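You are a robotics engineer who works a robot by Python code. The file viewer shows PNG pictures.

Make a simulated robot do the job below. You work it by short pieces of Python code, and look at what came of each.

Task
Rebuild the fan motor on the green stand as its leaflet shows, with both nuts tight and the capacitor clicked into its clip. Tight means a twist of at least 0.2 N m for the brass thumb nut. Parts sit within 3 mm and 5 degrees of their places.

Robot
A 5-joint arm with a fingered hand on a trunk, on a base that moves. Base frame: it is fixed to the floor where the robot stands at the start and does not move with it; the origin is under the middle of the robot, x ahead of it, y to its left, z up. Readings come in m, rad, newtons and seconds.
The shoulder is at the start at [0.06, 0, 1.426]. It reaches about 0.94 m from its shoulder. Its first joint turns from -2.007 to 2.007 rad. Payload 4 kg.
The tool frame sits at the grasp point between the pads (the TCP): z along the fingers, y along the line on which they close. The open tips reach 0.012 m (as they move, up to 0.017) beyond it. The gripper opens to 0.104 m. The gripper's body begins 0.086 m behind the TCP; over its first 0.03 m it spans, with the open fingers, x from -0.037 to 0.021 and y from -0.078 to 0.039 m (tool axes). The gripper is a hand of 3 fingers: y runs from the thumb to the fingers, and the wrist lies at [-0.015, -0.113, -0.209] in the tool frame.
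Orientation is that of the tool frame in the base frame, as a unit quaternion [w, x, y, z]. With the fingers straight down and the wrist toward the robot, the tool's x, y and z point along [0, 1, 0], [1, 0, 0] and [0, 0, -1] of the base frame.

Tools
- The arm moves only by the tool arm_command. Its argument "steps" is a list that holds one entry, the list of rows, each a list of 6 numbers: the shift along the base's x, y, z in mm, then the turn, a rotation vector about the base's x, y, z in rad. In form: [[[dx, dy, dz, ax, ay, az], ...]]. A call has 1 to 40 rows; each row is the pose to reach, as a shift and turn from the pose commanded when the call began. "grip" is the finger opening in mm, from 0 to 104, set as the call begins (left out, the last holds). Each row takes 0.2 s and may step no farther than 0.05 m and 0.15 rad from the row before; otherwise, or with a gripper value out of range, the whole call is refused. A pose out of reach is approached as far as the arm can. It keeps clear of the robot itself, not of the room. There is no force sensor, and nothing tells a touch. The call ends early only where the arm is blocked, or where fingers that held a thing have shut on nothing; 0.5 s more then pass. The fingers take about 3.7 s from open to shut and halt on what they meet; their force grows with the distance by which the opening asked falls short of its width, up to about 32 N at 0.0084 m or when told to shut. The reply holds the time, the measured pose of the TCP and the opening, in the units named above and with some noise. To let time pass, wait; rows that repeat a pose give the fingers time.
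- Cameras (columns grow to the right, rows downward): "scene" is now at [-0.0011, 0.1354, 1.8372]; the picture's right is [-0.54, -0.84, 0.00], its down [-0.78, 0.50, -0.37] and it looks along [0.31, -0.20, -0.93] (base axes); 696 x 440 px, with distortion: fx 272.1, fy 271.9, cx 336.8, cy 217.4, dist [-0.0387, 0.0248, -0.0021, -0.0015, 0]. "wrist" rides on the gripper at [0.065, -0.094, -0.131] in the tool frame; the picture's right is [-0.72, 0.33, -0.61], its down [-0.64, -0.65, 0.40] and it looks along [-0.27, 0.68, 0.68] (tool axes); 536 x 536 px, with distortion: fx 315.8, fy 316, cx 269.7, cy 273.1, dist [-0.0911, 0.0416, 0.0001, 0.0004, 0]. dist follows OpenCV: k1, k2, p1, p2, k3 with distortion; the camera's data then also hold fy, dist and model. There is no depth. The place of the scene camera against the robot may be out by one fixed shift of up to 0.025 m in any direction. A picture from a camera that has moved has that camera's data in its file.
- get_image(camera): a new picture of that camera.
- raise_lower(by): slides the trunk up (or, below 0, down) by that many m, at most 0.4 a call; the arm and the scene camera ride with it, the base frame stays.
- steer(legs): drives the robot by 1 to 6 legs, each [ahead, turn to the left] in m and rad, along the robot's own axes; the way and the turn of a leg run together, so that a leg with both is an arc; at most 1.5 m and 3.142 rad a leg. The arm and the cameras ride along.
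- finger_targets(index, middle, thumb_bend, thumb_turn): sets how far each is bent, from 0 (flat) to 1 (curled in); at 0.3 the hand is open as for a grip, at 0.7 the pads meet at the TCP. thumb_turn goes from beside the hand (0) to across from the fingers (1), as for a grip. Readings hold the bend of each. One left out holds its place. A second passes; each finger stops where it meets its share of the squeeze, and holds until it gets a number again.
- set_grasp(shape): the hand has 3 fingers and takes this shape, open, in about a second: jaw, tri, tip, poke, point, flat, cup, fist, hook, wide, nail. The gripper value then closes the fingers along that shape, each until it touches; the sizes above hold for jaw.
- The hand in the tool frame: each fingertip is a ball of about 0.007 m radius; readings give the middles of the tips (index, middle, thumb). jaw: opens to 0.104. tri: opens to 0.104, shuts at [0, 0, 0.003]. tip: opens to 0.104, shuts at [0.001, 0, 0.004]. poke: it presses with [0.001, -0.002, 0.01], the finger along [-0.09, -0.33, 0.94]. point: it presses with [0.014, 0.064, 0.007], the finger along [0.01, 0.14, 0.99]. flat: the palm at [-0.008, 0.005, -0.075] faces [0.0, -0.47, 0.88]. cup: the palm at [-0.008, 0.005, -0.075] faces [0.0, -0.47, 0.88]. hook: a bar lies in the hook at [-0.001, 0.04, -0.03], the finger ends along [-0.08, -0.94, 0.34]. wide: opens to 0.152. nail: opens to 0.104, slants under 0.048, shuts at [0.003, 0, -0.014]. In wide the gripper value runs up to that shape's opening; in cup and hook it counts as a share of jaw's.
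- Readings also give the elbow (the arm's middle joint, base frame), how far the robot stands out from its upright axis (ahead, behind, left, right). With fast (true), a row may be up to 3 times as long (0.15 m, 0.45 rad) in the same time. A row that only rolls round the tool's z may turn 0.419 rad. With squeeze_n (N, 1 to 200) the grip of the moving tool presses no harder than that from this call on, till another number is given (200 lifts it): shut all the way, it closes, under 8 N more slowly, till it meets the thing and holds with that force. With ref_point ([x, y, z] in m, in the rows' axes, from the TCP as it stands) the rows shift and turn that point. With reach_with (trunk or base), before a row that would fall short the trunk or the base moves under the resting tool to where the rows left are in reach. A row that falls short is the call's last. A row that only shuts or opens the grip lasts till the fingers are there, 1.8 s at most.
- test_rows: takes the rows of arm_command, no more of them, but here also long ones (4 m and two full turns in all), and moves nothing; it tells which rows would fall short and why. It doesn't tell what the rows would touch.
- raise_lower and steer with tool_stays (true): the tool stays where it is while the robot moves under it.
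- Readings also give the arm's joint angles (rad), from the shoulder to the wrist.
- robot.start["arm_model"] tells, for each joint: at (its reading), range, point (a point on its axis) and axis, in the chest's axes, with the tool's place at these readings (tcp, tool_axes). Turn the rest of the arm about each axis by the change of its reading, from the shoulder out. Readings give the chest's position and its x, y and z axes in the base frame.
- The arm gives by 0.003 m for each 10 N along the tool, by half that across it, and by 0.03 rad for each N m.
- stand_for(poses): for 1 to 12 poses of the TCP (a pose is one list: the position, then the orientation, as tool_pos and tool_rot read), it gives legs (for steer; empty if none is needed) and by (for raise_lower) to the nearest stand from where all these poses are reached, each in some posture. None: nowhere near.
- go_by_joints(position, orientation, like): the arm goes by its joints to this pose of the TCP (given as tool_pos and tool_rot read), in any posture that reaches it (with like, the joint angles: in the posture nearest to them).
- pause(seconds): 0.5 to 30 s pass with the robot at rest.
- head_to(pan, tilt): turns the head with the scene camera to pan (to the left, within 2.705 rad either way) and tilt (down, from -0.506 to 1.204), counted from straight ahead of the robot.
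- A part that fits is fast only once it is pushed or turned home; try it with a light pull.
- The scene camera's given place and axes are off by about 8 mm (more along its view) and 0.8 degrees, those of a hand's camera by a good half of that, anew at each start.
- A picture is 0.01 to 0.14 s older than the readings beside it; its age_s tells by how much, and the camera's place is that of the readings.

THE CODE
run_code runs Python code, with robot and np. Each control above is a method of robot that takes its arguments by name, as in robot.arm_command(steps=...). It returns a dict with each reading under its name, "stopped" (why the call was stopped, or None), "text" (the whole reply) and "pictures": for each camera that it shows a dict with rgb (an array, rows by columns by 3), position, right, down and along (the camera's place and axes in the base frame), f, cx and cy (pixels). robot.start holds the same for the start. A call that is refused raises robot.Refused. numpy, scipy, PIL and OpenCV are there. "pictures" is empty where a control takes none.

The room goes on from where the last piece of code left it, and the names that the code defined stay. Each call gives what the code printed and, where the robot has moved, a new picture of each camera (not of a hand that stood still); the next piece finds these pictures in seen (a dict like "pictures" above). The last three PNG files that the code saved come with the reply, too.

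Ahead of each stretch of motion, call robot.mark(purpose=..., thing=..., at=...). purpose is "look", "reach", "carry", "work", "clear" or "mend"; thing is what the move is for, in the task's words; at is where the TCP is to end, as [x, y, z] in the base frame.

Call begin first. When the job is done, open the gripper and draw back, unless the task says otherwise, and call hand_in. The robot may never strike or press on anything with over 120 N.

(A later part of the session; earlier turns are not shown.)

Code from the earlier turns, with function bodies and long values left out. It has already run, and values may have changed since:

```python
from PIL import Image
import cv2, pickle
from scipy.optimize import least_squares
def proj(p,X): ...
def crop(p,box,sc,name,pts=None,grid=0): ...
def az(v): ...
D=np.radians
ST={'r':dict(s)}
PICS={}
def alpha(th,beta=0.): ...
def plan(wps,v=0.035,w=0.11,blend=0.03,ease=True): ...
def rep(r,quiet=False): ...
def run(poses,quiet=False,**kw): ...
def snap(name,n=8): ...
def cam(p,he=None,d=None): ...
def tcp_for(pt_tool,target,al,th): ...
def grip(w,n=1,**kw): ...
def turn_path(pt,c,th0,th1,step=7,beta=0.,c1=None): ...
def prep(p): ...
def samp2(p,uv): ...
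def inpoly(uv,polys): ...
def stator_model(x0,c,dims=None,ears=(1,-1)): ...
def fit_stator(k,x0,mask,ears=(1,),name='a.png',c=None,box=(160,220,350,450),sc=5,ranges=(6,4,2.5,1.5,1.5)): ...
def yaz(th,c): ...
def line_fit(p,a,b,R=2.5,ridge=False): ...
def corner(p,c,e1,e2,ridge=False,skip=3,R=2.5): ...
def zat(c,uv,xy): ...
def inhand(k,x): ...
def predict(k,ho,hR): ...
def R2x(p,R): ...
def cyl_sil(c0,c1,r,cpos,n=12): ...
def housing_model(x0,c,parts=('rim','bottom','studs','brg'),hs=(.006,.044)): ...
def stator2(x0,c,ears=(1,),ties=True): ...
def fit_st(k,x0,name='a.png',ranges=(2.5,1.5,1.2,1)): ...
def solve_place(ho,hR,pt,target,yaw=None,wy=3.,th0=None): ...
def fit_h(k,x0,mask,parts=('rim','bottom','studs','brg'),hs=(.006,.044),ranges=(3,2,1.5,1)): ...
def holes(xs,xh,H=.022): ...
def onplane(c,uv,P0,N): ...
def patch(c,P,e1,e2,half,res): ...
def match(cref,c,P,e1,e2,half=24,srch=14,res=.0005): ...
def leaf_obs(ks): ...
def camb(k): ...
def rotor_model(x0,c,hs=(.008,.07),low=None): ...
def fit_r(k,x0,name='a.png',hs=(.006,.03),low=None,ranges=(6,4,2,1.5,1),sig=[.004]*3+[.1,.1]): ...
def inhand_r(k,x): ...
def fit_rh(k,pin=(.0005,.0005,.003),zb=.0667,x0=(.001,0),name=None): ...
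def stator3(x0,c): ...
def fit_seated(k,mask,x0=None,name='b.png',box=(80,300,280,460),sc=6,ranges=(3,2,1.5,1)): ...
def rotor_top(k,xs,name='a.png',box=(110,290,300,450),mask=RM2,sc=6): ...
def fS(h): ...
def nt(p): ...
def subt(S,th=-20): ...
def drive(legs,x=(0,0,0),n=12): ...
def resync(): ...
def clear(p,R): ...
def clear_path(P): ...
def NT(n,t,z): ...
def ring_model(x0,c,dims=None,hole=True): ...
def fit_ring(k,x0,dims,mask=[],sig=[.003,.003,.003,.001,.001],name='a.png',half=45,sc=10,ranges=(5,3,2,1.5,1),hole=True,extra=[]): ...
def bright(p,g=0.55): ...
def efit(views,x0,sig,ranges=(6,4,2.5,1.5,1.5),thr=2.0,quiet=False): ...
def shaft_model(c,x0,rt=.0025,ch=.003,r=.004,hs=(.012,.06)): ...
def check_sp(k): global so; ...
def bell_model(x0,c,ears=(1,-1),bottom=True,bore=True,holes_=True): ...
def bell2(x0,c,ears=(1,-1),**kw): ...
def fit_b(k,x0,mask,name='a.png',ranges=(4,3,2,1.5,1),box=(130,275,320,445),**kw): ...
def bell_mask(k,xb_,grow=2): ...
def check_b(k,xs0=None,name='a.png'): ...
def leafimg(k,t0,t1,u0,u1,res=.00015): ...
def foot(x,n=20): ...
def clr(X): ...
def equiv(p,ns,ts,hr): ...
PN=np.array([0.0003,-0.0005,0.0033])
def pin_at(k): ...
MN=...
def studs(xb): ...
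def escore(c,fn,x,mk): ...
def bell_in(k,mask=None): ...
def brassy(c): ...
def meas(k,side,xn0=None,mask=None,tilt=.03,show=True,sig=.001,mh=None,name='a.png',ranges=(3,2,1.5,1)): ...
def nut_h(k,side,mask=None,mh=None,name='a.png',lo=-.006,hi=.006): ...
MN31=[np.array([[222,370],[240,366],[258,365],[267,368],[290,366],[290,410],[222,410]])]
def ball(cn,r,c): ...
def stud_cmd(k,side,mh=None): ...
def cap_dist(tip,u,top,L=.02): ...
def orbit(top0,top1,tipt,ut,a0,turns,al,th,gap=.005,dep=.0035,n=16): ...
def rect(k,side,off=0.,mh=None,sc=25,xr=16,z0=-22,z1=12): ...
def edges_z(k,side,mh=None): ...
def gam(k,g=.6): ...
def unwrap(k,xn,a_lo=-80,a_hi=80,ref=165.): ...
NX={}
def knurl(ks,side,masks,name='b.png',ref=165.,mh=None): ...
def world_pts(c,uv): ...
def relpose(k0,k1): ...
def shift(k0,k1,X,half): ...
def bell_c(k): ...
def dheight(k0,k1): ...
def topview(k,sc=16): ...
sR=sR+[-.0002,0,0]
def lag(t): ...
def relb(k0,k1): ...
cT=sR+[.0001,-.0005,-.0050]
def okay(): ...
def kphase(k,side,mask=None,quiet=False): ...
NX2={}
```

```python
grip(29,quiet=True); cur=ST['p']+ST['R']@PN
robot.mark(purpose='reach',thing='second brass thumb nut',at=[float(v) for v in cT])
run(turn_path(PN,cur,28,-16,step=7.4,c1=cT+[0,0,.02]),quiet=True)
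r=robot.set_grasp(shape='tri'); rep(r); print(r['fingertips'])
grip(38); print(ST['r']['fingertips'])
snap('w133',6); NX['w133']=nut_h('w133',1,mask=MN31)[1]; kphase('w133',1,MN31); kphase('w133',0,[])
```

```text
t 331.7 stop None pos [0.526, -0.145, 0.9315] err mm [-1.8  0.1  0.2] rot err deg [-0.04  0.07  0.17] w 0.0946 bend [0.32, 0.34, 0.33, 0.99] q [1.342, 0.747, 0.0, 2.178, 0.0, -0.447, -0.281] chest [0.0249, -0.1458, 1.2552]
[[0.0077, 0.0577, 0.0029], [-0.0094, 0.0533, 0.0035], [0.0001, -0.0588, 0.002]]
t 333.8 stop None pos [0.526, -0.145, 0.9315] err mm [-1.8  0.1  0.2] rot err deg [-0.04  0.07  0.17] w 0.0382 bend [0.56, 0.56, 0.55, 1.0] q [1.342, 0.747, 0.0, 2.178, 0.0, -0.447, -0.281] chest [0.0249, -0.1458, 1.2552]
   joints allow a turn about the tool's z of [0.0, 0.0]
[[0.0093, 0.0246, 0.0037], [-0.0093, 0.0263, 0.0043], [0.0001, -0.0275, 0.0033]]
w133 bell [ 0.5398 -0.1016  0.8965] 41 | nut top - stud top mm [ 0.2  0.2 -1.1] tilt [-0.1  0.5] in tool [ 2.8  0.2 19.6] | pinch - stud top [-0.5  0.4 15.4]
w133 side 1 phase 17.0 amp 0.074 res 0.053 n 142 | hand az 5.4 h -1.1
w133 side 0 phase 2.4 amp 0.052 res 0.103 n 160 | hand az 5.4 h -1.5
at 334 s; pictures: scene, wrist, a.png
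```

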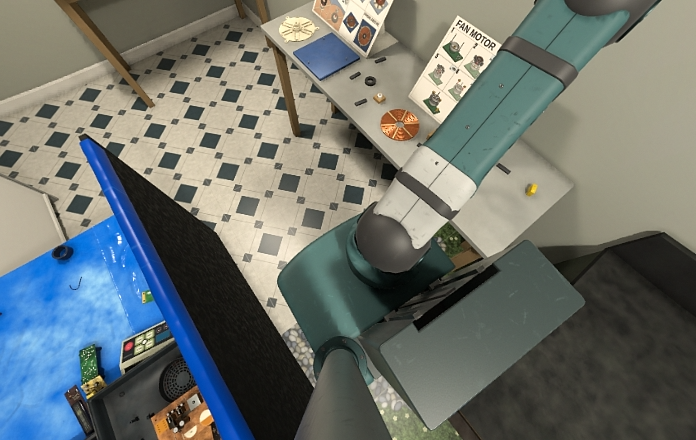

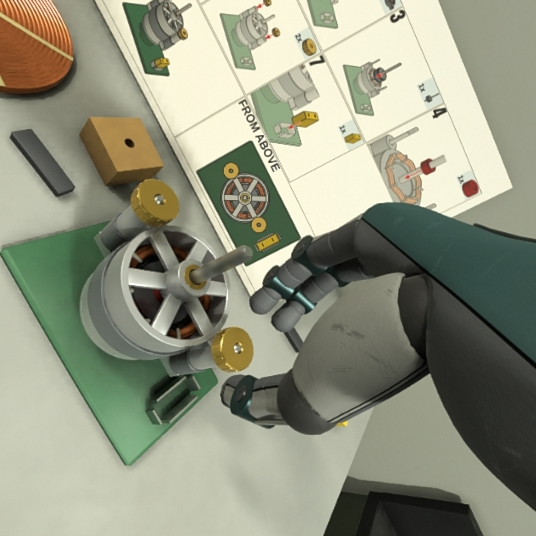

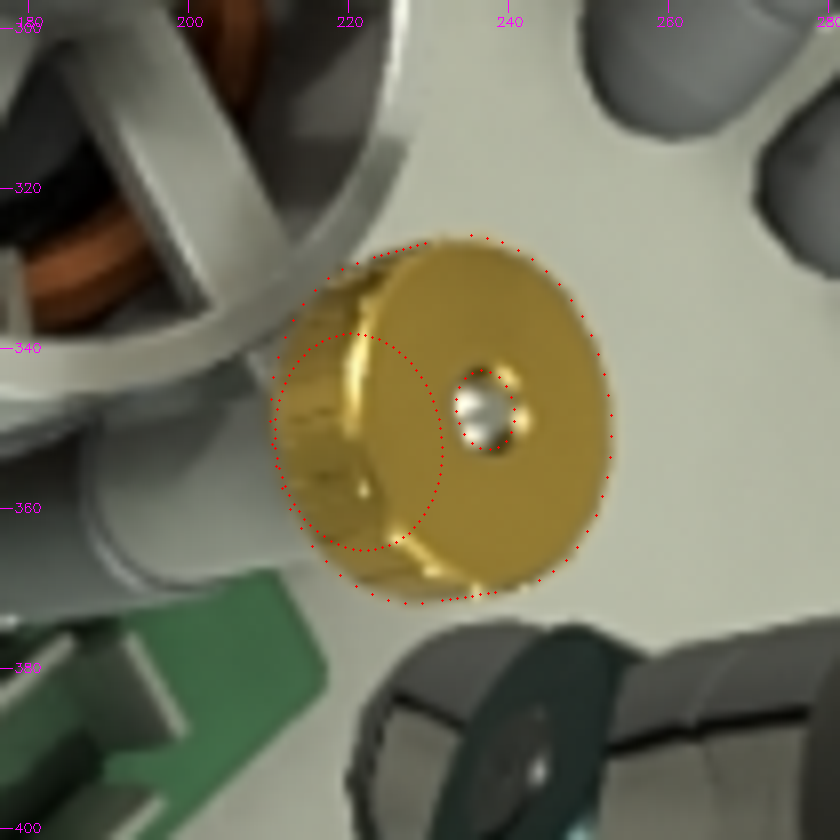

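```python
P3=np.array([0,.0012,.0035]); c3=sR+[.0001,-.0003,-.0050]
p=tcp_for(P3,c3,alpha(D(-16)),D(-16))
run(plan([(p,alpha(D(-16)),D(-16))],v=0.008),quiet=True,grip=32)
robot.mark(purpose='work',thing='second brass thumb nut',at=[float(v) for v in p])
grip(0,quiet=True); snap('w134',5); lag(-16); print(ST['r']['width'],ST['r']['bend'])
MN3=[MN[0],np.array([[252,315],[275,310],[290,335],[277,343],[266,326]])]
nut_h('w134',1,mask=MN3); kphase('w134',1,MN3)
```

```text
th -16 roll lag 0.0003 pos err [ 0.3 -1.6 -1.2] tips [[0.0089, 0.0161, 0.004], [-0.0083, 0.0156, 0.0045], [0.0016, -0.0139, 0.0033]] None
0.0146 [0.63, 0.63, 0.64, 1.0]
w134 bell [ 0.5398 -0.0998  0.897 ] 44 | nut top - stud top mm [ 0.2  0.2 -1.1] tilt [ 0.5 -0.5] in tool [-0.1  0.5 -1. ] | pinch - stud top [-0.8 -0.2 -5.4]
w134 too few 30
at 336 s; pictures: scene, wrist, a.png
```

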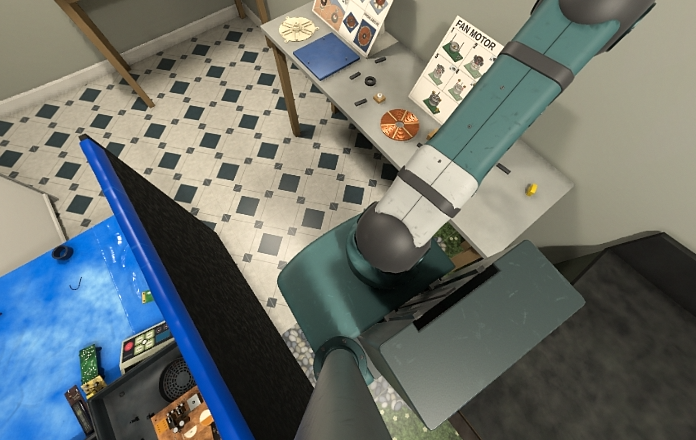

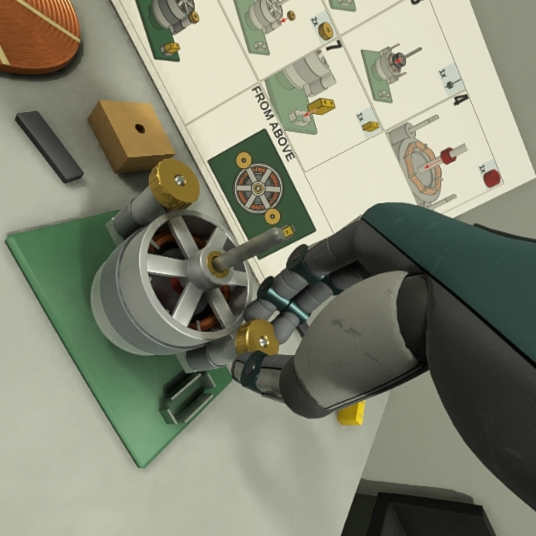

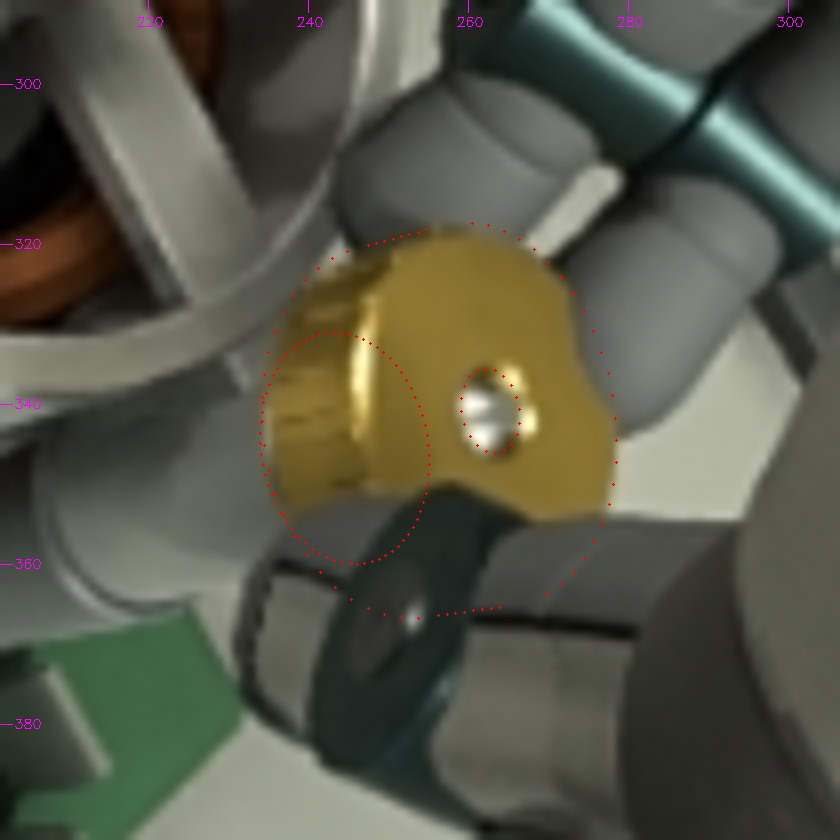

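```python
run(turn_path(P3,c3,-16,-4,step=6),quiet=True); snap('w135',5); lag(-4)
if okay() or True:
    r=ST['r']
    if np.abs(np.array(r['tool_pos'])-ST['p']).max()<.003:
        run(turn_path(P3,c3,-4,20,step=8),quiet=True); snap('w136',5); lag(20)
ks=[k for k in('w134','w135','w136') if k in PICS]
knurl(['w133']+ks,1,[MN31]+[MN3]*3,ref=125.)
Image.fromarray(np.hstack([topview(k,16) for k in ks])).save('a.png')
Image.fromarray(np.hstack([crop(gam(k,.7),(220,285,300,400),6,None,grid=20) for k in ks])).save('c.png')
for k in ks: kphase(k,1,MN3)
```

```text
th -4 roll lag -0.0072 pos err [ 1.3 -1.   0.3] tips [[0.0089, 0.0161, 0.004], [-0.0083, 0.0156, 0.0045], [-0.0022, -0.0135, 0.0014]] None
  th 20 roll lag -0.0051 pos err [-0.6 -1.3 -0.9] tips [[0.0112, 0.0156, 0.0042], [-0.0109, 0.0129, 0.0014], [0.0004, -0.013, 0.0019]] None
w134 bell [ 0.5398 -0.0998  0.897 ] 44 | nut top - stud top mm [ 0.2  0.2 -1.1] tilt [ 0.5 -0.5] in tool [-0.1  0.5 -1. ] | pinch - stud top [-0.8 -0.2 -5.4]
w135 bell [ 0.5413 -0.1009  0.8982] 44 | nut top - stud top mm [ 0.3  0.3 -1. ] tilt [ 0.6 -0.6] in tool [-0.4  0.5 -1.1] | pinch - stud top [-0.7  0.8 -5.4]
w136 bell [ 0.541  -0.101   0.8976] 42 | nut top - stud top mm [ 0.3  0.3 -0.6] tilt [-0.3 -0.6] in tool [ 2.9  1.  -1.8] | pinch - stud top [-1.7 -0.4 -6.1]
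w134 too few 30
w135 side 1 phase 1.0 amp 0.048 res 0.209 n 36 | hand az -5.0 h -1.0
w136 side 1 phase 8.9 amp 0.055 res 0.239 n 38 | hand az -25.7 h -0.6
at 339 s; pictures: scene, wrist, b.png, a.png, c.png
```

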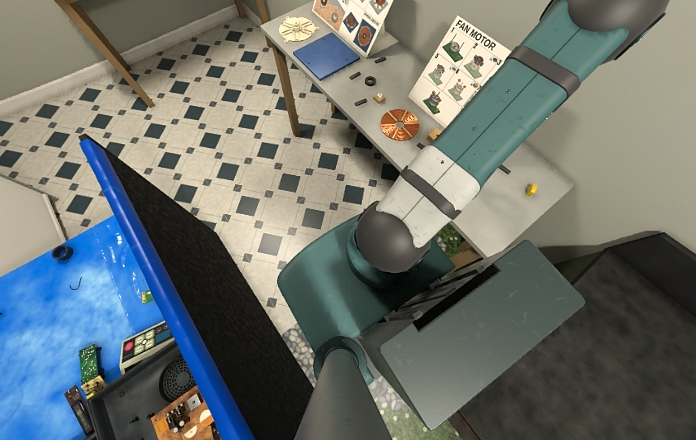

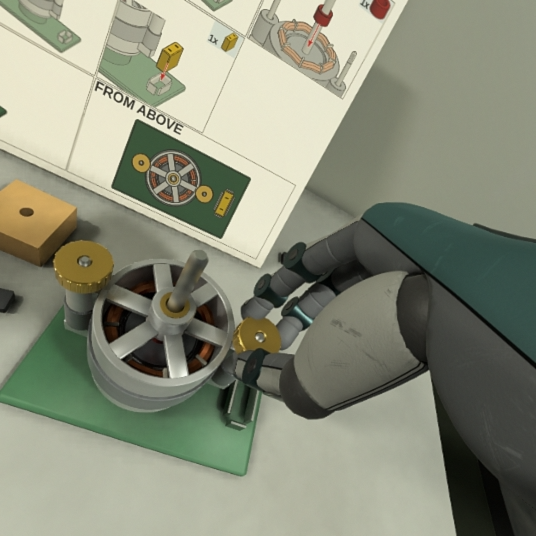

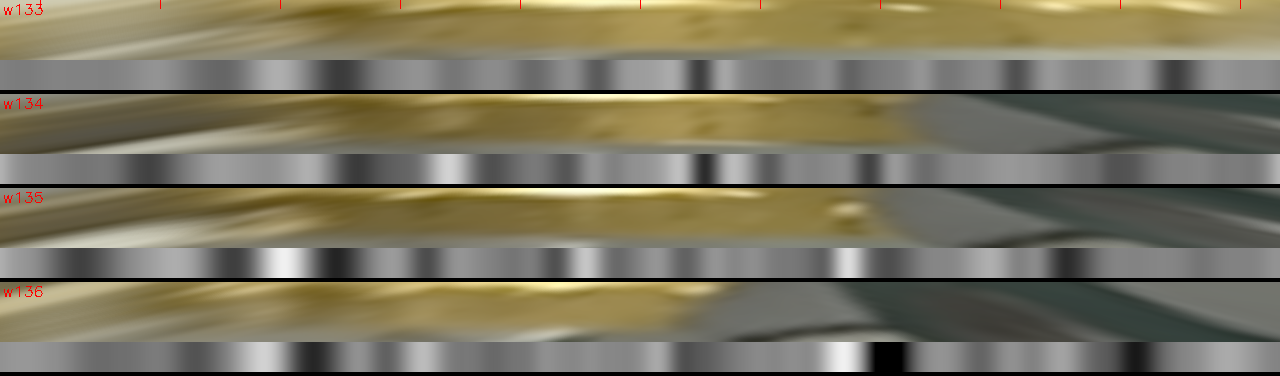

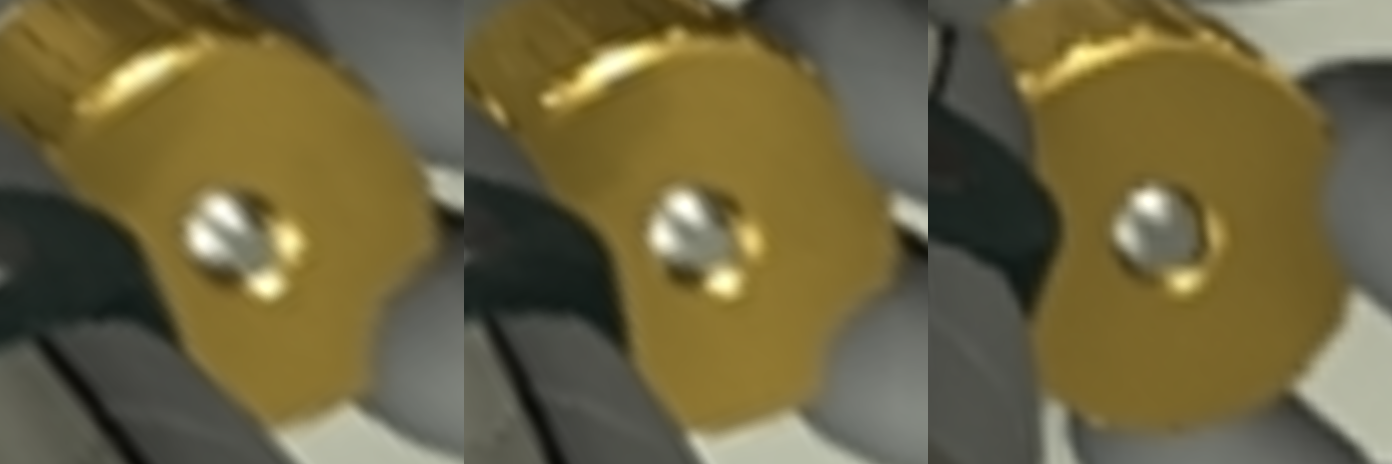

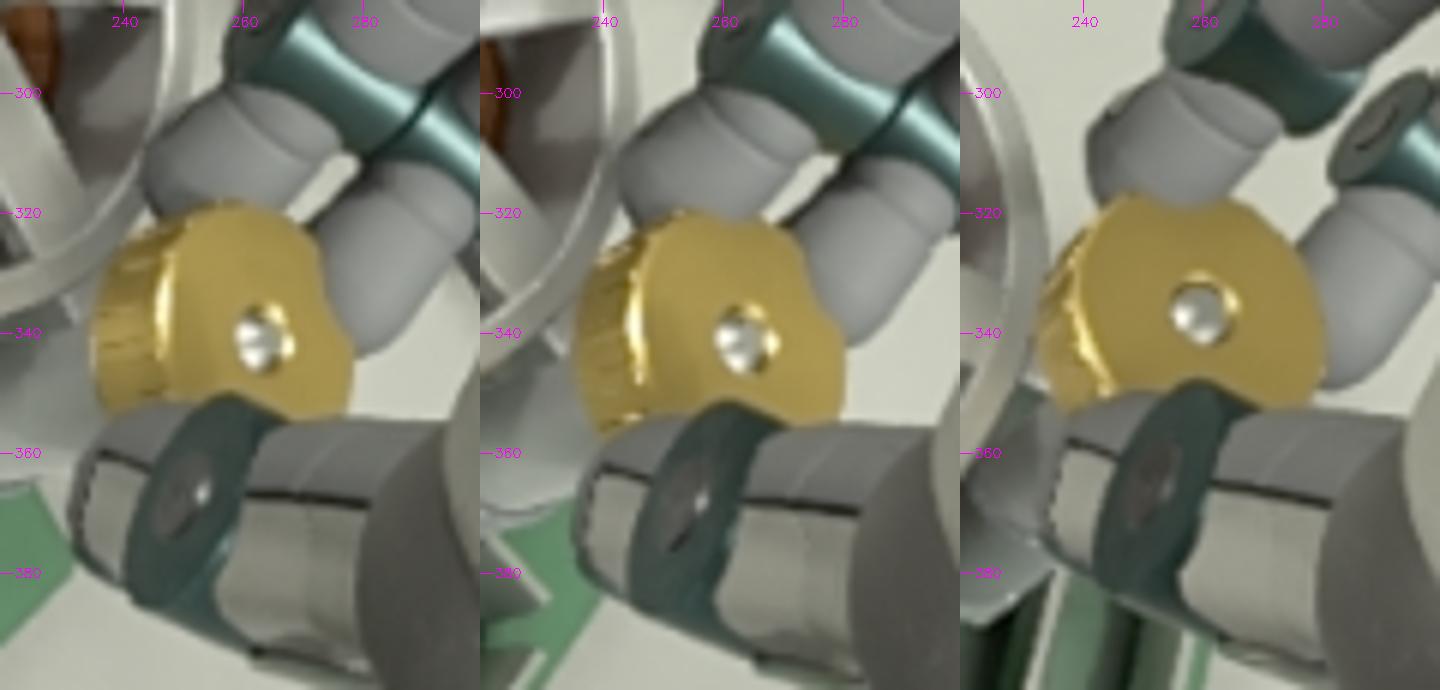

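```python
run(turn_path(P3,c3,20,31,step=6),quiet=True); snap('w137',5); lag(31); kphase('w137',1,MN3)
def okay(): 
    r=ST['r']; return r['stopped'] is None and np.abs(np.array(r['tool_pos'])-ST['p']).max()<.0035 and r['fingertips'][2][1]<-.008
if okay():
    grip(28,quiet=True); snap('w138',5); lag(31); kphase('w138',1,MN31); relpose('w138','w137')
    run(turn_path(P3,c3,31,-20,step=10.3),quiet=True,fast=True); snap('w139',8); kphase('w139',1,MN31)
    knurl(['w133','w137','w138','w139'],1,[MN31,MN3,MN31,MN31],ref=125.)
Image.fromarray(np.hstack([crop(gam(k,.7),(220,285,300,400),6,None,grid=20) for k in ('w136','w137','w138') if k in PICS])).save('c.png')
```

```text
th 31 roll lag -0.0051 pos err [-0.2 -2.1  1. ] tips [[0.0029, 0.018, 0.0048], [-0.0101, 0.0128, 0.003], [0.0002, -0.0152, 0.0022]] None
w137 side 1 phase 6.6 amp 0.069 res 0.142 n 74 | hand az -34.8 h -0.8
  th 31 roll lag -0.0021 pos err [ 0.1 -0.   1. ] tips [[0.0074, 0.0215, 0.004], [-0.0092, 0.0211, 0.0041], [-0.0007, -0.0219, 0.0029]] None
w138 side 1 phase 11.6 amp 0.069 res 0.176 n 153 | hand az -34.8 h 0.1
w138 w137 n 259 res 0.05 dp mm [ 0.56 -1.7  -0.07] dr deg [-0.127 -0.085  0.008] | by readings [-0.12 -2.18 -1.04] [-0.084 -0.135  0.03 ]
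w139 side 1 phase 8.9 amp 0.056 res 0.145 n 159 | hand az 8.9 h -1.0
w137 bell [ 0.5406 -0.1005  0.896 ] 40 | nut top - stud top mm [ 0.1  0.  -0.8] tilt [-0.4  0.2] in tool [ 2.8 -0.5  1. ] | pinch - stud top [-0.8 -1.3 -3.8]
w138 bell [ 0.5413 -0.1002  0.8969] 41 | nut top - stud top mm [-0.1  0.2  0.1] tilt [-0.7 -0.2] in tool [ 2.   0.6 -0. ] | pinch - stud top [-1.3  0.5 -3.7]
w139 bell [ 0.5404 -0.1008  0.8964] 44 | nut top - stud top mm [ 0.2  0.2 -1. ] tilt [ 0.3 -1.7] in tool [-0.6  1.9  0.5] | pinch - stud top [-2.2  0.1 -3.9]
at 344 s; pictures: scene, wrist, b.png, c.png
```

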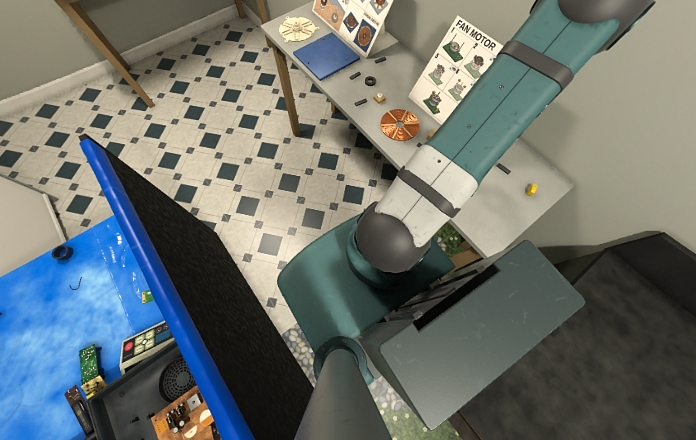

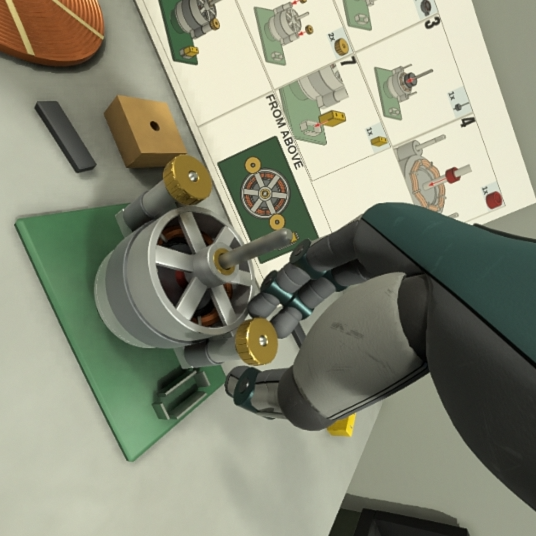

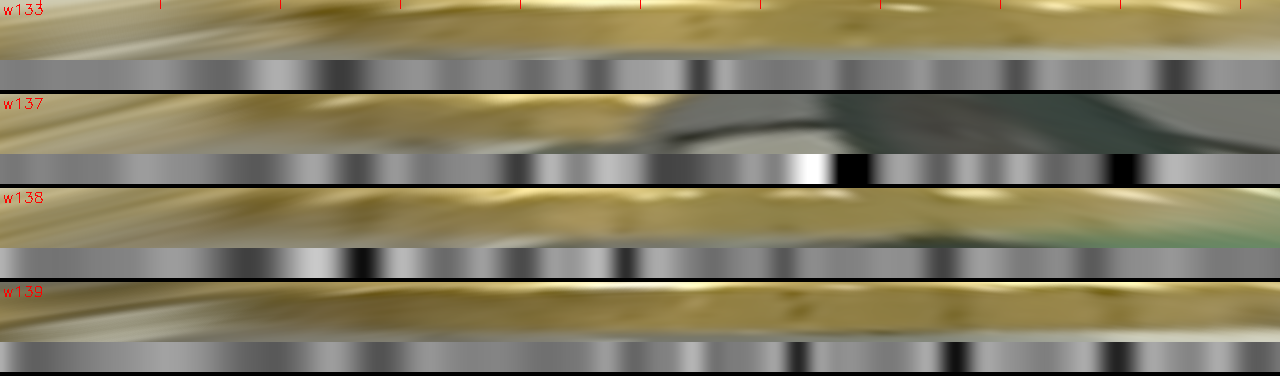

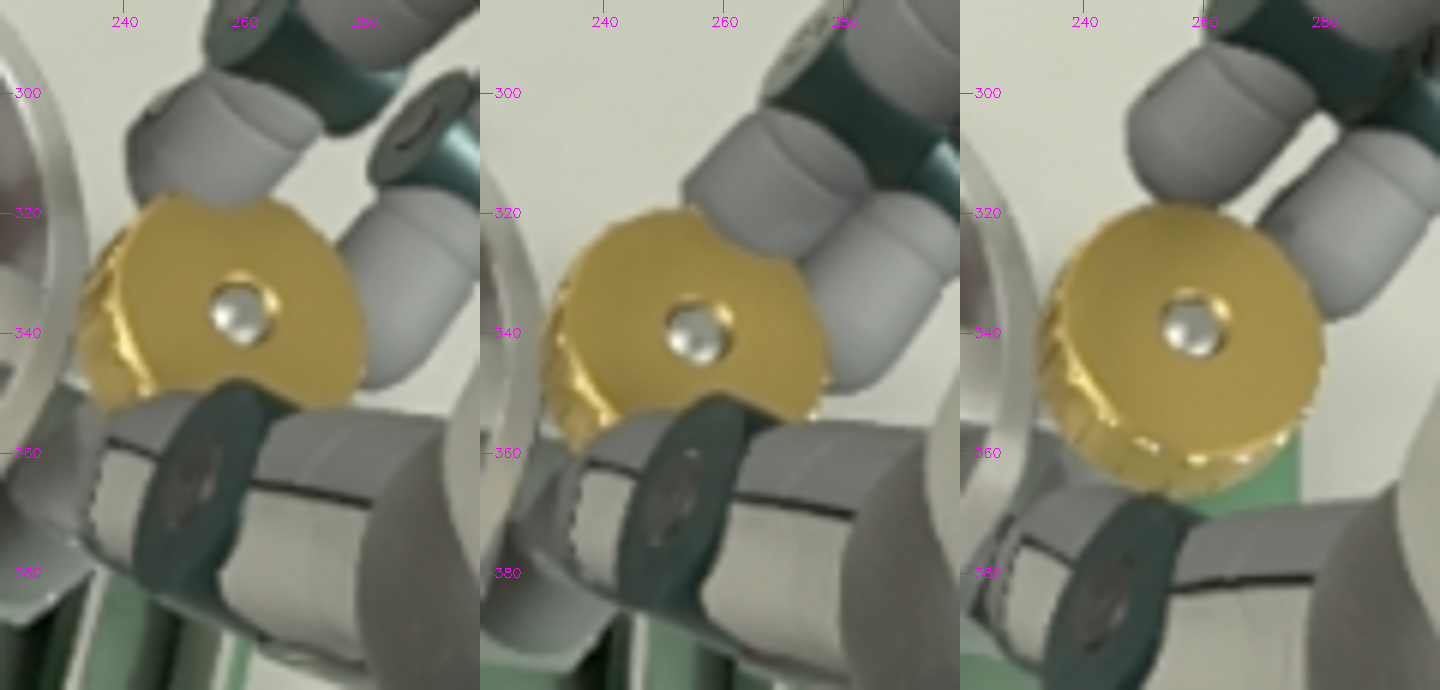

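```python
c3b=c3+[.0003,0,-.0008]
run(turn_path(P3,c3,-20,-22,c1=c3b),quiet=True); grip(0,quiet=True); lag(-22)
run(turn_path(P3,c3b,-22,1,step=7.7),quiet=True); snap('w140',5); lag(1)
if okay():
    run(turn_path(P3,c3b,1,22,step=7),quiet=True); snap('w141',5); lag(22)
if okay():
    grip(28,quiet=True); snap('w142',6); lag(22); kphase('w142',1,MN31); relpose('w142','w141')
ks=[k for k in('w140','w141','w142') if k in PICS]
knurl(['w138','w139']+ks,1,[MN31,MN31,MN3,MN3,MN31],ref=125.)
Image.fromarray(np.hstack([crop(gam(k,.7),(220,285,300,400),6,None,grid=20) for k in ks])).save('c.png')
```

```text
th -22 roll lag -0.0 pos err [ 0.9 -1.  -0.8] tips [[0.009, 0.0154, 0.004], [-0.0091, 0.0162, 0.0032], [0.0002, -0.0152, 0.0031]] None
  th 1 roll lag -0.0075 pos err [ 0.8  0.  -0.7] tips [[0.0089, 0.0139, 0.0045], [-0.006, 0.0172, 0.0036], [-0.0028, -0.0138, 0.0019]] None
  th 22 roll lag -0.009 pos err [-1.5 -2.2 -1.7] tips [[0.0116, 0.0167, 0.0037], [-0.0106, 0.0106, 0.0019], [0.0027, -0.0134, 0.0027]] None
  th 22 roll lag -0.005 pos err [-0.  -0.4  0.5] tips [[0.0086, 0.0215, 0.004], [-0.0084, 0.0217, 0.0041], [0.0006, -0.0222, 0.0029]] None
w142 side 1 phase 1.2 amp 0.064 res 0.16 n 157 | hand az -27.4 h -0.8
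w142 w141 n 214 res 0.059 dp mm [-1.01 -1.54 -1.08] dr deg [-0.142  0.063  0.04 ] | by readings [-0.14 -2.69 -1.33] [-0.035 -0.103  0.082]
w140 bell [ 0.5404 -0.0993  0.8972] 44 | nut top - stud top mm [ 0.1  0.2 -1.5] tilt [ 1.1 -0.2] in tool [-1.  -0.  -0.9] | pinch - stud top [-0.1  1.5 -5.6]
w141 bell [ 0.5404 -0.1012  0.8966] 41 | nut top - stud top mm [ 0.3  0.3 -1.2] tilt [ 1.  -0.5] in tool [ 2.8  1.6 -1.6] | pinch - stud top [-2.2  0.2 -6.6]
w142 bell [ 0.5395 -0.1002  0.8965] 41 | nut top - stud top mm [ 0.3  0.4 -0.8] tilt [ 0.3 -0.7] in tool [ 0.7  1.4 -1.1] | pinch - stud top [-1.2  1.9 -5.2]
at 349 s; pictures: scene, wrist, b.png, c.png
```

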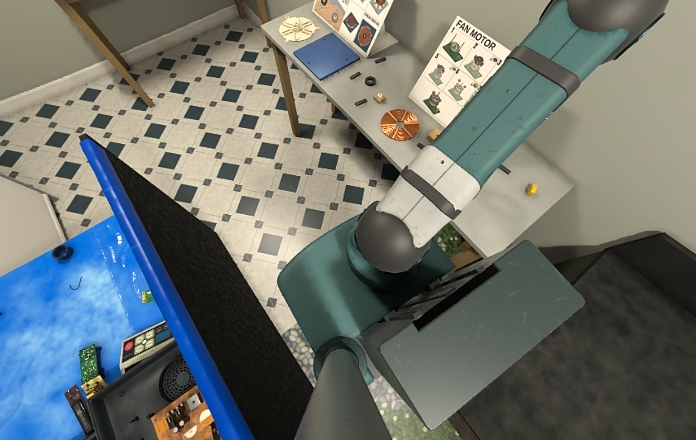

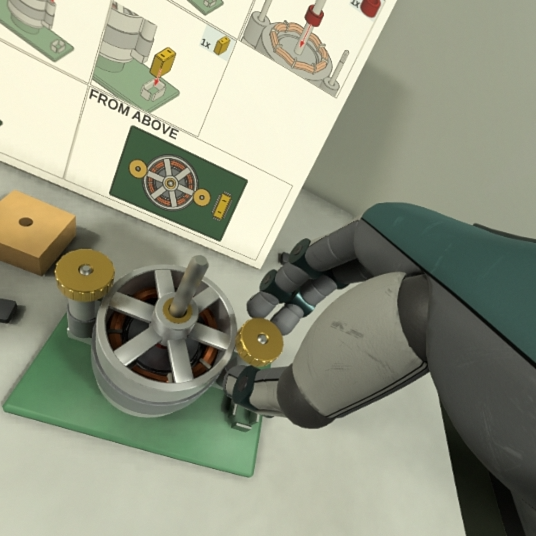

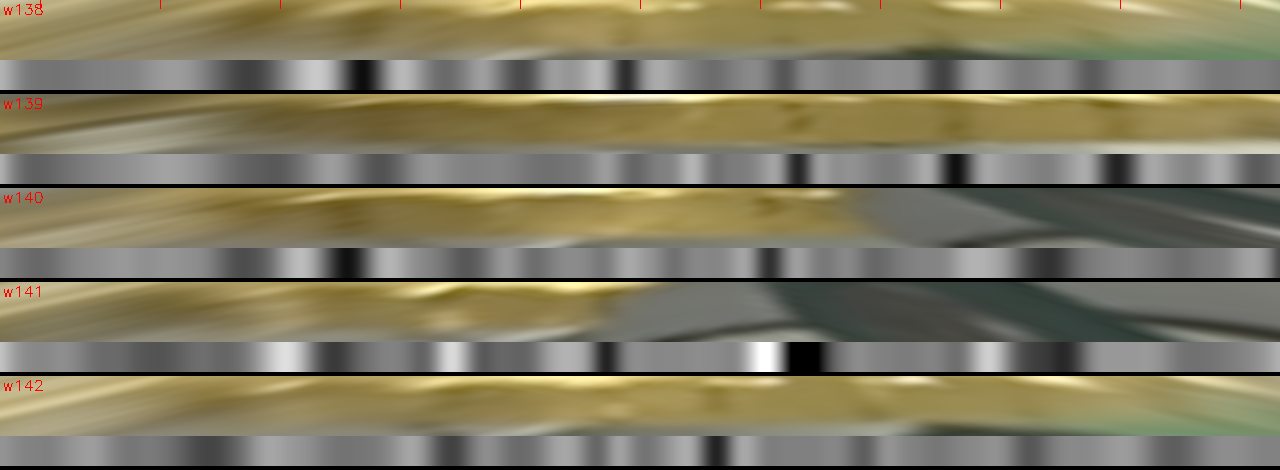

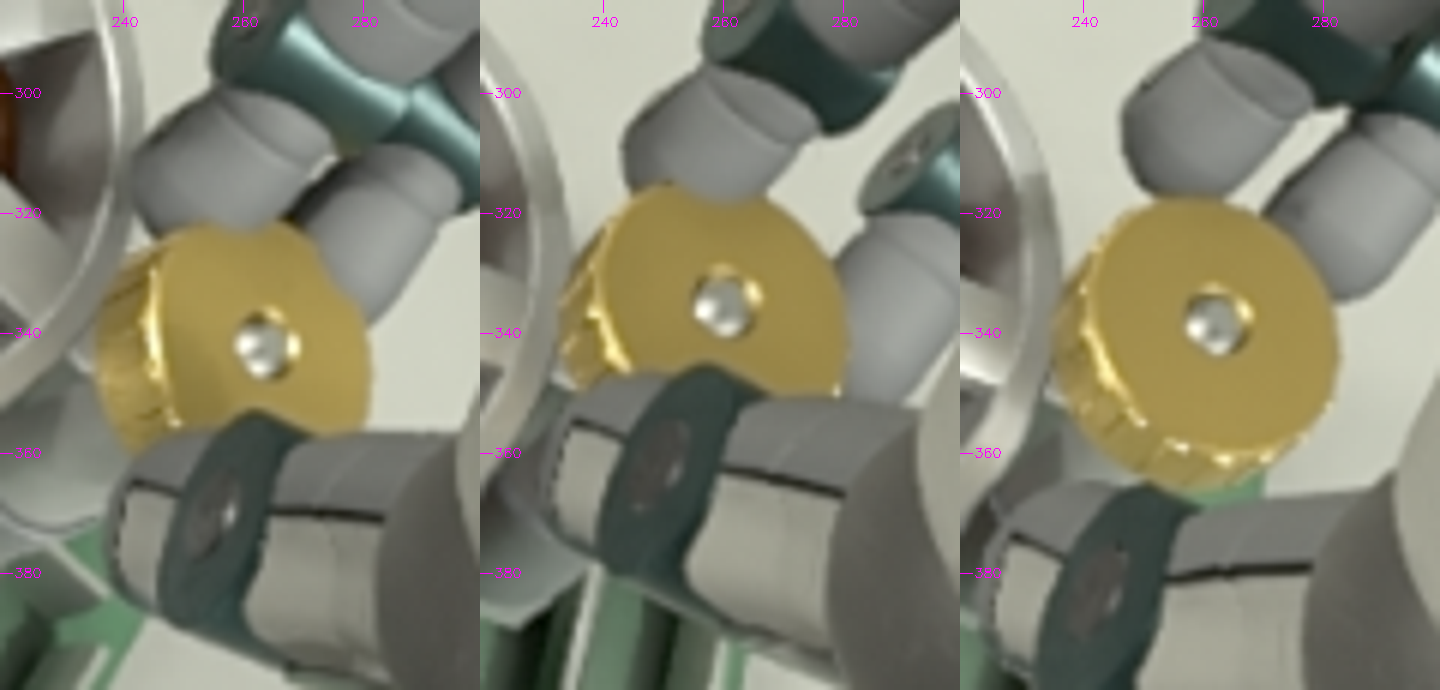

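```python
def stroke(c,t_from,t0,t1,k,side,step=7.4,fast=False):
    cur=ST['p']+ST['R']@P3
    run(turn_path(P3,cur,t_from,t0,step=11,c1=c),quiet=True,fast=True); snap(k+'a',5); grip(0,quiet=True)
    run(turn_path(P3,c,t0,t1,step=step),quiet=True,**({'fast':True} if fast else {})); snap(k+'b',3); lag(t1)
    if not okay(): print('NOT OK'); return False
    grip(28,quiet=True); snap(k,6); kphase(k+'a',side,MN31); kphase(k,side,MN31); return True
c3c=c3+[.0004,-.0003,-.0003]
if stroke(c3c,22,-22,22,'w143',1): stroke(c3c,22,-22,22,'w144',1)
ks=[k for k in('w142','w143a','w143','w144a','w144') if k in PICS]
knurl(ks,1,[MN31]*5,ref=140.)
for a,b in(('w130','w139'),('w139','w143a'),('w143a','w144a')): dheight(a,b)
```

```text
th 22 roll lag -0.002 pos err [-2.   0.1 -0.5] tips [[0.0095, 0.0157, 0.004], [-0.0119, 0.0158, 0.0033], [-0.0031, -0.0121, 0.0022]] None
w143a side 1 phase 17.6 amp 0.042 res 0.112 n 160 | hand az 10.6 h -1.4
w143 side 1 phase 1.5 amp 0.046 res 0.171 n 150 | hand az -27.4 h -1.2
  th 22 roll lag -0.007 pos err [-0.4 -1.6 -0.5] tips [[0.0095, 0.0156, 0.0036], [-0.0081, 0.0165, 0.0036], [0.0021, -0.0141, 0.0019]] None
w144a side 1 phase 17.1 amp 0.041 res 0.139 n 161 | hand az 10.6 h -1.6
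w144 side 1 phase 2.7 amp 0.065 res 0.132 n 157 | hand az -27.4 h -1.2
w143a bell [ 0.5407 -0.1001  0.897 ] 45 | nut top - stud top mm [ 0.3  0.4 -1.4] tilt [ 0.8 -1.4] in tool [-1.1  1.5  0.1] | pinch - stud top [-1.8  0.5 -4.8]
w143 bell [ 0.5402 -0.0994  0.8971] 40 | nut top - stud top mm [ 0.3  0.5 -1.2] tilt [ 0.5 -0.4] in tool [ 0.9  1.  -0.2] | pinch - stud top [-0.9  1.3 -4.8]
w144a bell [ 0.5391 -0.1008  0.8966] 45 | nut top - stud top mm [ 0.4  0.5 -1.6] tilt [ 0.8 -1.7] in tool [-1.1  1.7  0.1] | pinch - stud top [-1.9  0.6 -5. ]
w144 bell [ 0.5399 -0.1009  0.8965] 40 | nut top - stud top mm [ 0.4  0.6 -1.2] tilt [ 0.1 -1.3] in tool [1.4 1.1 0.8] | pinch - stud top [-1.2  0.9 -3.8]
w130 w139 {'nut top edge': -0.26, 'nut bottom': 0.07, 'ear foot': 0.22, 'stud': 0.04}
w139 w143a {'nut top edge': -0.22, 'nut bottom': -0.22, 'ear foot': -0.07, 'stud': -0.3}
w143a w144a {'nut top edge': -0.22, 'nut bottom': -0.11, 'ear foot': -0.11, 'stud': -0.15}
at 364 s; pictures: scene, wrist, b.png
```

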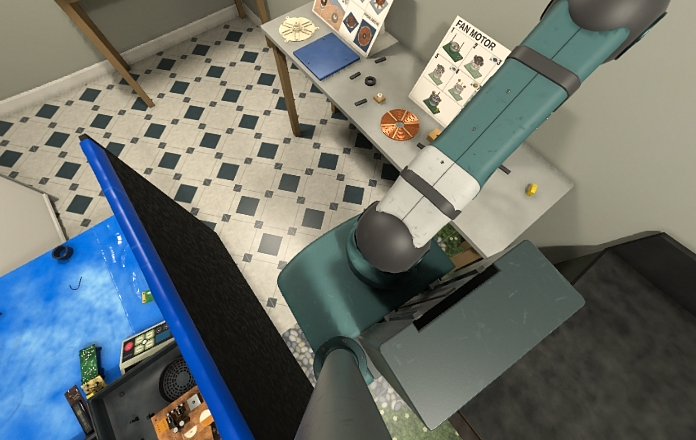

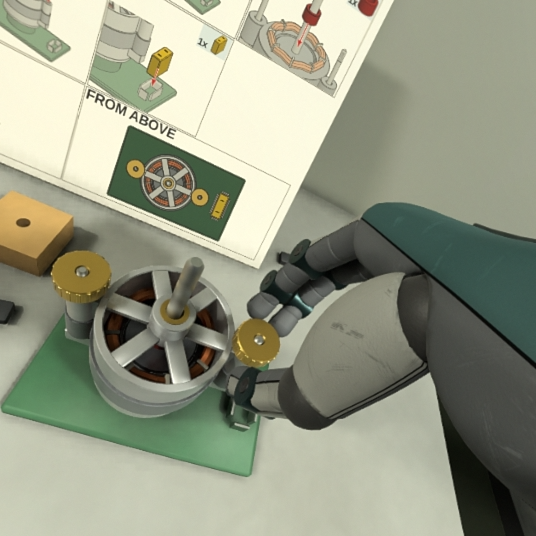

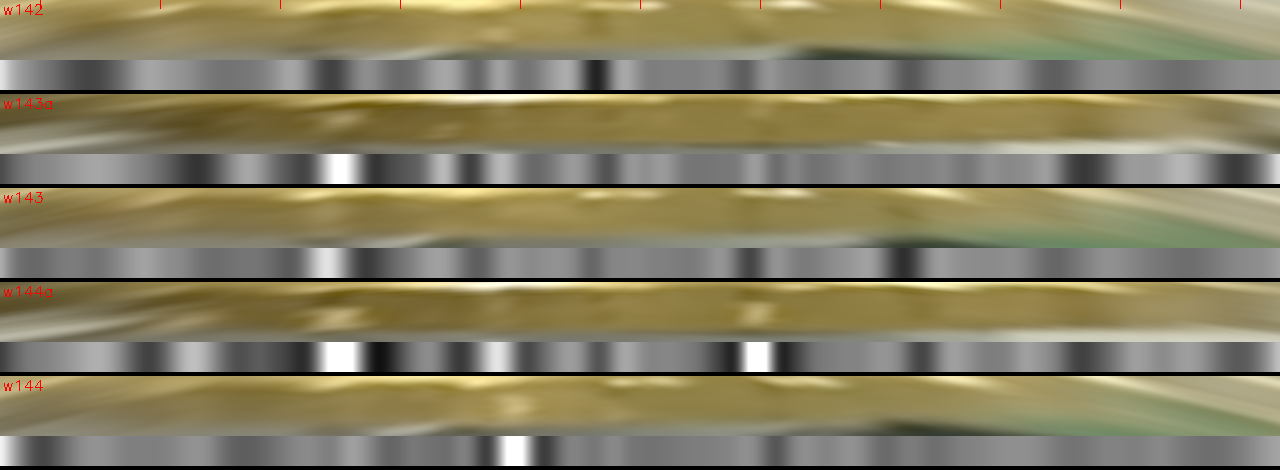

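```python
def kp2(k,side,mask=None):
    # rib angle from the highlights on the near top edge
    if (k,side) not in NX2: kphase(k,side,mask,quiet=True)
    xn=NX2[k,side]; c=cam(k); a=az(c['position']-xn[:3]); A=np.arange(a-10,a+85,.5); rr=np.linspace(.0121,.0132,6)
    P=xn[:3]+np.stack([rr[None]*np.cos(D(A))[:,None],rr[None]*np.sin(D(A))[:,None],np.zeros((len(A),len(rr)))-.0004],-1)
    I=samp2(c,proj(c,P.reshape(-1,3)).reshape(len(A),len(rr),2)).mean((1,2)); t=(A-A.mean())/45
    x=np.linalg.lstsq(np.stack([np.cos(D(18*A)),np.sin(D(18*A))]+[t**i for i in range(4)],1),I,rcond=None)[0]
    return round(np.degrees(np.arctan2(x[1],x[0]))/18%20,1),round(np.hypot(*x[:2]),1)
print([(k,kp2(k,1,MN31)) for k in('w130','w133','w138','w139','w142','w143a','w143','w144a','w144')])
print([(k,kp2(k,0,MN31)) for k in('w87','w92','w98','w106')],[(k,kp2(k,0,[])) for k in('w116','w128','w142','w144')])
c3c=c3+[.0005,-.0004,-.0008]; cur=ST['p']+ST['R']@P3
run(turn_path(P3,cur,22,-26,step=12,c1=c3c),quiet=True,fast=True); snap('w145a',5); t0=ST['r']['t']
run([(ST['p'],ST['R'])]+turn_path(P3,c3c,-26,32,step=7.3),quiet=True,grip=0); print('took',ST['r']['t']-t0); snap('w145b',3); lag(32)
if okay():
    grip(27,quiet=True); snap('w145',6); kphase('w145a',1,MN31); kphase('w145',1,MN31); print(kp2('w145a',1),kp2('w145',1))
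    knurl(['w144','w145a','w145'],1,[MN31]*3,ref=140.)
```

```text
[('w130', (np.float64(17.3), np.float64(7.8))), ('w133', (np.float64(16.8), np.float64(18.3))), ('w138', (np.float64(6.9), np.float64(16.9))), ('w139', (np.float64(8.7), np.float64(16.1))), ('w142', (np.float64(18.6), np.float64(20.5))), ('w143a', (np.float64(19.1), np.float64(18.7))), ('w143', (np.float64(18.1), np.float64(19.3))), ('w144a', (np.float64(18.4), np.float64(19.4))), ('w144', (np.float64(1.1), np.float64(20.7)))]
[('w87', (np.float64(14.6), np.float64(20.3))), ('w92', (np.float64(6.3), np.float64(20.6))), ('w98', (np.float64(8.1), np.float64(21.6))), ('w106', (np.float64(1.2), np.float64(22.9)))] [('w116', (np.float64(1.7), np.float64(15.9))), ('w128', (np.float64(2.9), np.float64(16.1))), ('w142', (np.float64(4.0), np.float64(19.2))), ('w144', (np.float64(4.2), np.float64(19.7)))]
took 3.8999999999999773
  th 32 roll lag -0.0055 pos err [-0.7 -0.9  0.6] tips [[0.008, 0.0171, 0.005], [-0.0079, 0.0151, 0.0028], [-0.0028, -0.0129, 0.0014]] None
w145a side 1 phase 10.2 amp 0.011 res 0.171 n 157 | hand az 14.0 h -1.7
w145 side 1 phase 4.1 amp 0.051 res 0.195 n 158 | hand az -35.6 h -0.9
(np.float64(1.1), np.float64(19.6)) (np.float64(0.4), np.float64(21.0))
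w145a bell [ 0.541  -0.1013  0.8967] 46 | nut top - stud top mm [ 0.4  0.5 -1.7] tilt [ 1.6 -2.6] in tool [-1.6  1.6 -0.3] | pinch - stud top [-1.8  0.8 -5.7]
w145 bell [ 0.5414 -0.1     0.8965] 42 | nut top - stud top mm [ 0.   0.6 -0.9] tilt [-0.1 -0.7] in tool [ 2.   0.7 -0.5] | pinch - stud top [-1.1  1.1 -5. ]
at 373 s; pictures: scene, wrist, b.png
```

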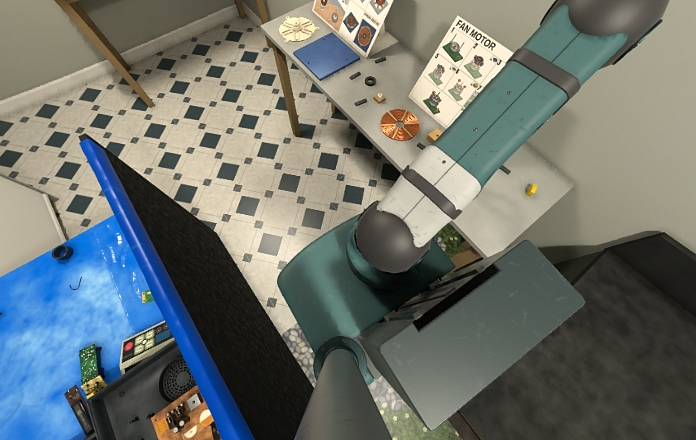

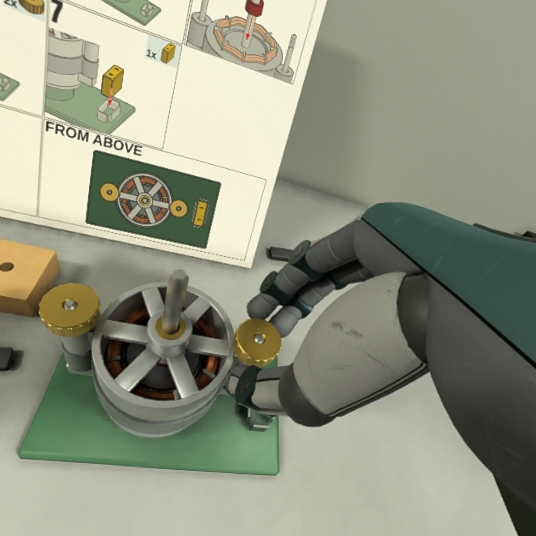

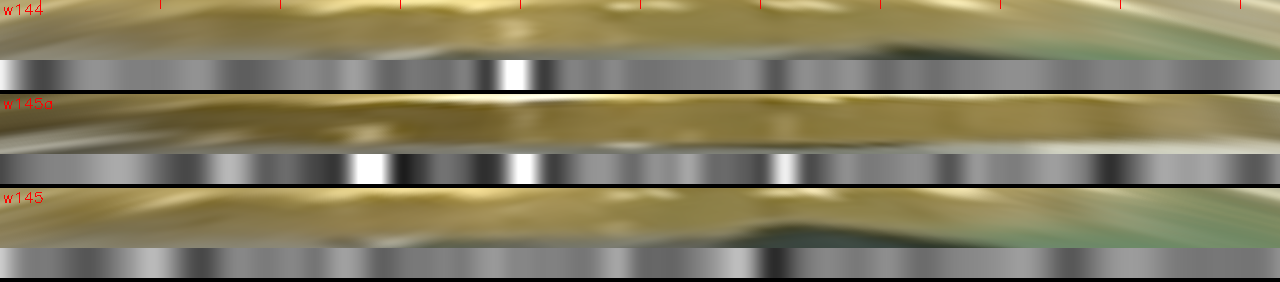

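```python
def hole_tile(k,side,sc=18):
    c=cam(k); xn=NX2[k,side] if (k,side) in NX2 else NX[k]; st=xn[:3]; v=st-c['position']; v/=np.linalg.norm(v); e=np.cross(v,[0,0,1.]); e/=np.linalg.norm(e); u=np.cross(e,v)
    X,Z=np.meshgrid(np.arange(-5,5,1/sc),np.arange(5,-5,-1/sc)); P=st+(X[...,None]*e+Z[...,None]*u)/1000
    uv=proj(c,P.reshape(-1,3)).reshape(X.shape+(2,)).astype(np.float32); im=np.clip(cv2.remap(c['rgb'].astype(np.float32),uv[...,0],uv[...,1],cv2.INTER_CUBIC),0,255).astype(np.uint8)
    cv2.putText(im,'%s %d'%(k,np.degrees(np.arcsin(-v[2]))),(2,14),0,.5,(255,255,255),1); return im
rows=[[('w121',1),('w126',1),('w130',1),('w139',1),('w143a',1),('w144a',1),('w145a',1)],[('w128',1),('w131',1),('w132',1),('w142',1),('w143',1),('w144',1),('w145',1)],[('w85',0),('w90',0),('w94',0),('w95',0),('w96',0),('w104',0),('w106',0)],[('w86',0),('w87',0),('w91',0),('w92',0),('w97',0),('w98',0),('w144',0)]]
Image.fromarray(np.vstack([np.hstack([hole_tile(*q) for q in r]) for r in rows])).save('a.png')
```

```text
at 373 s; pictures: a.png
```

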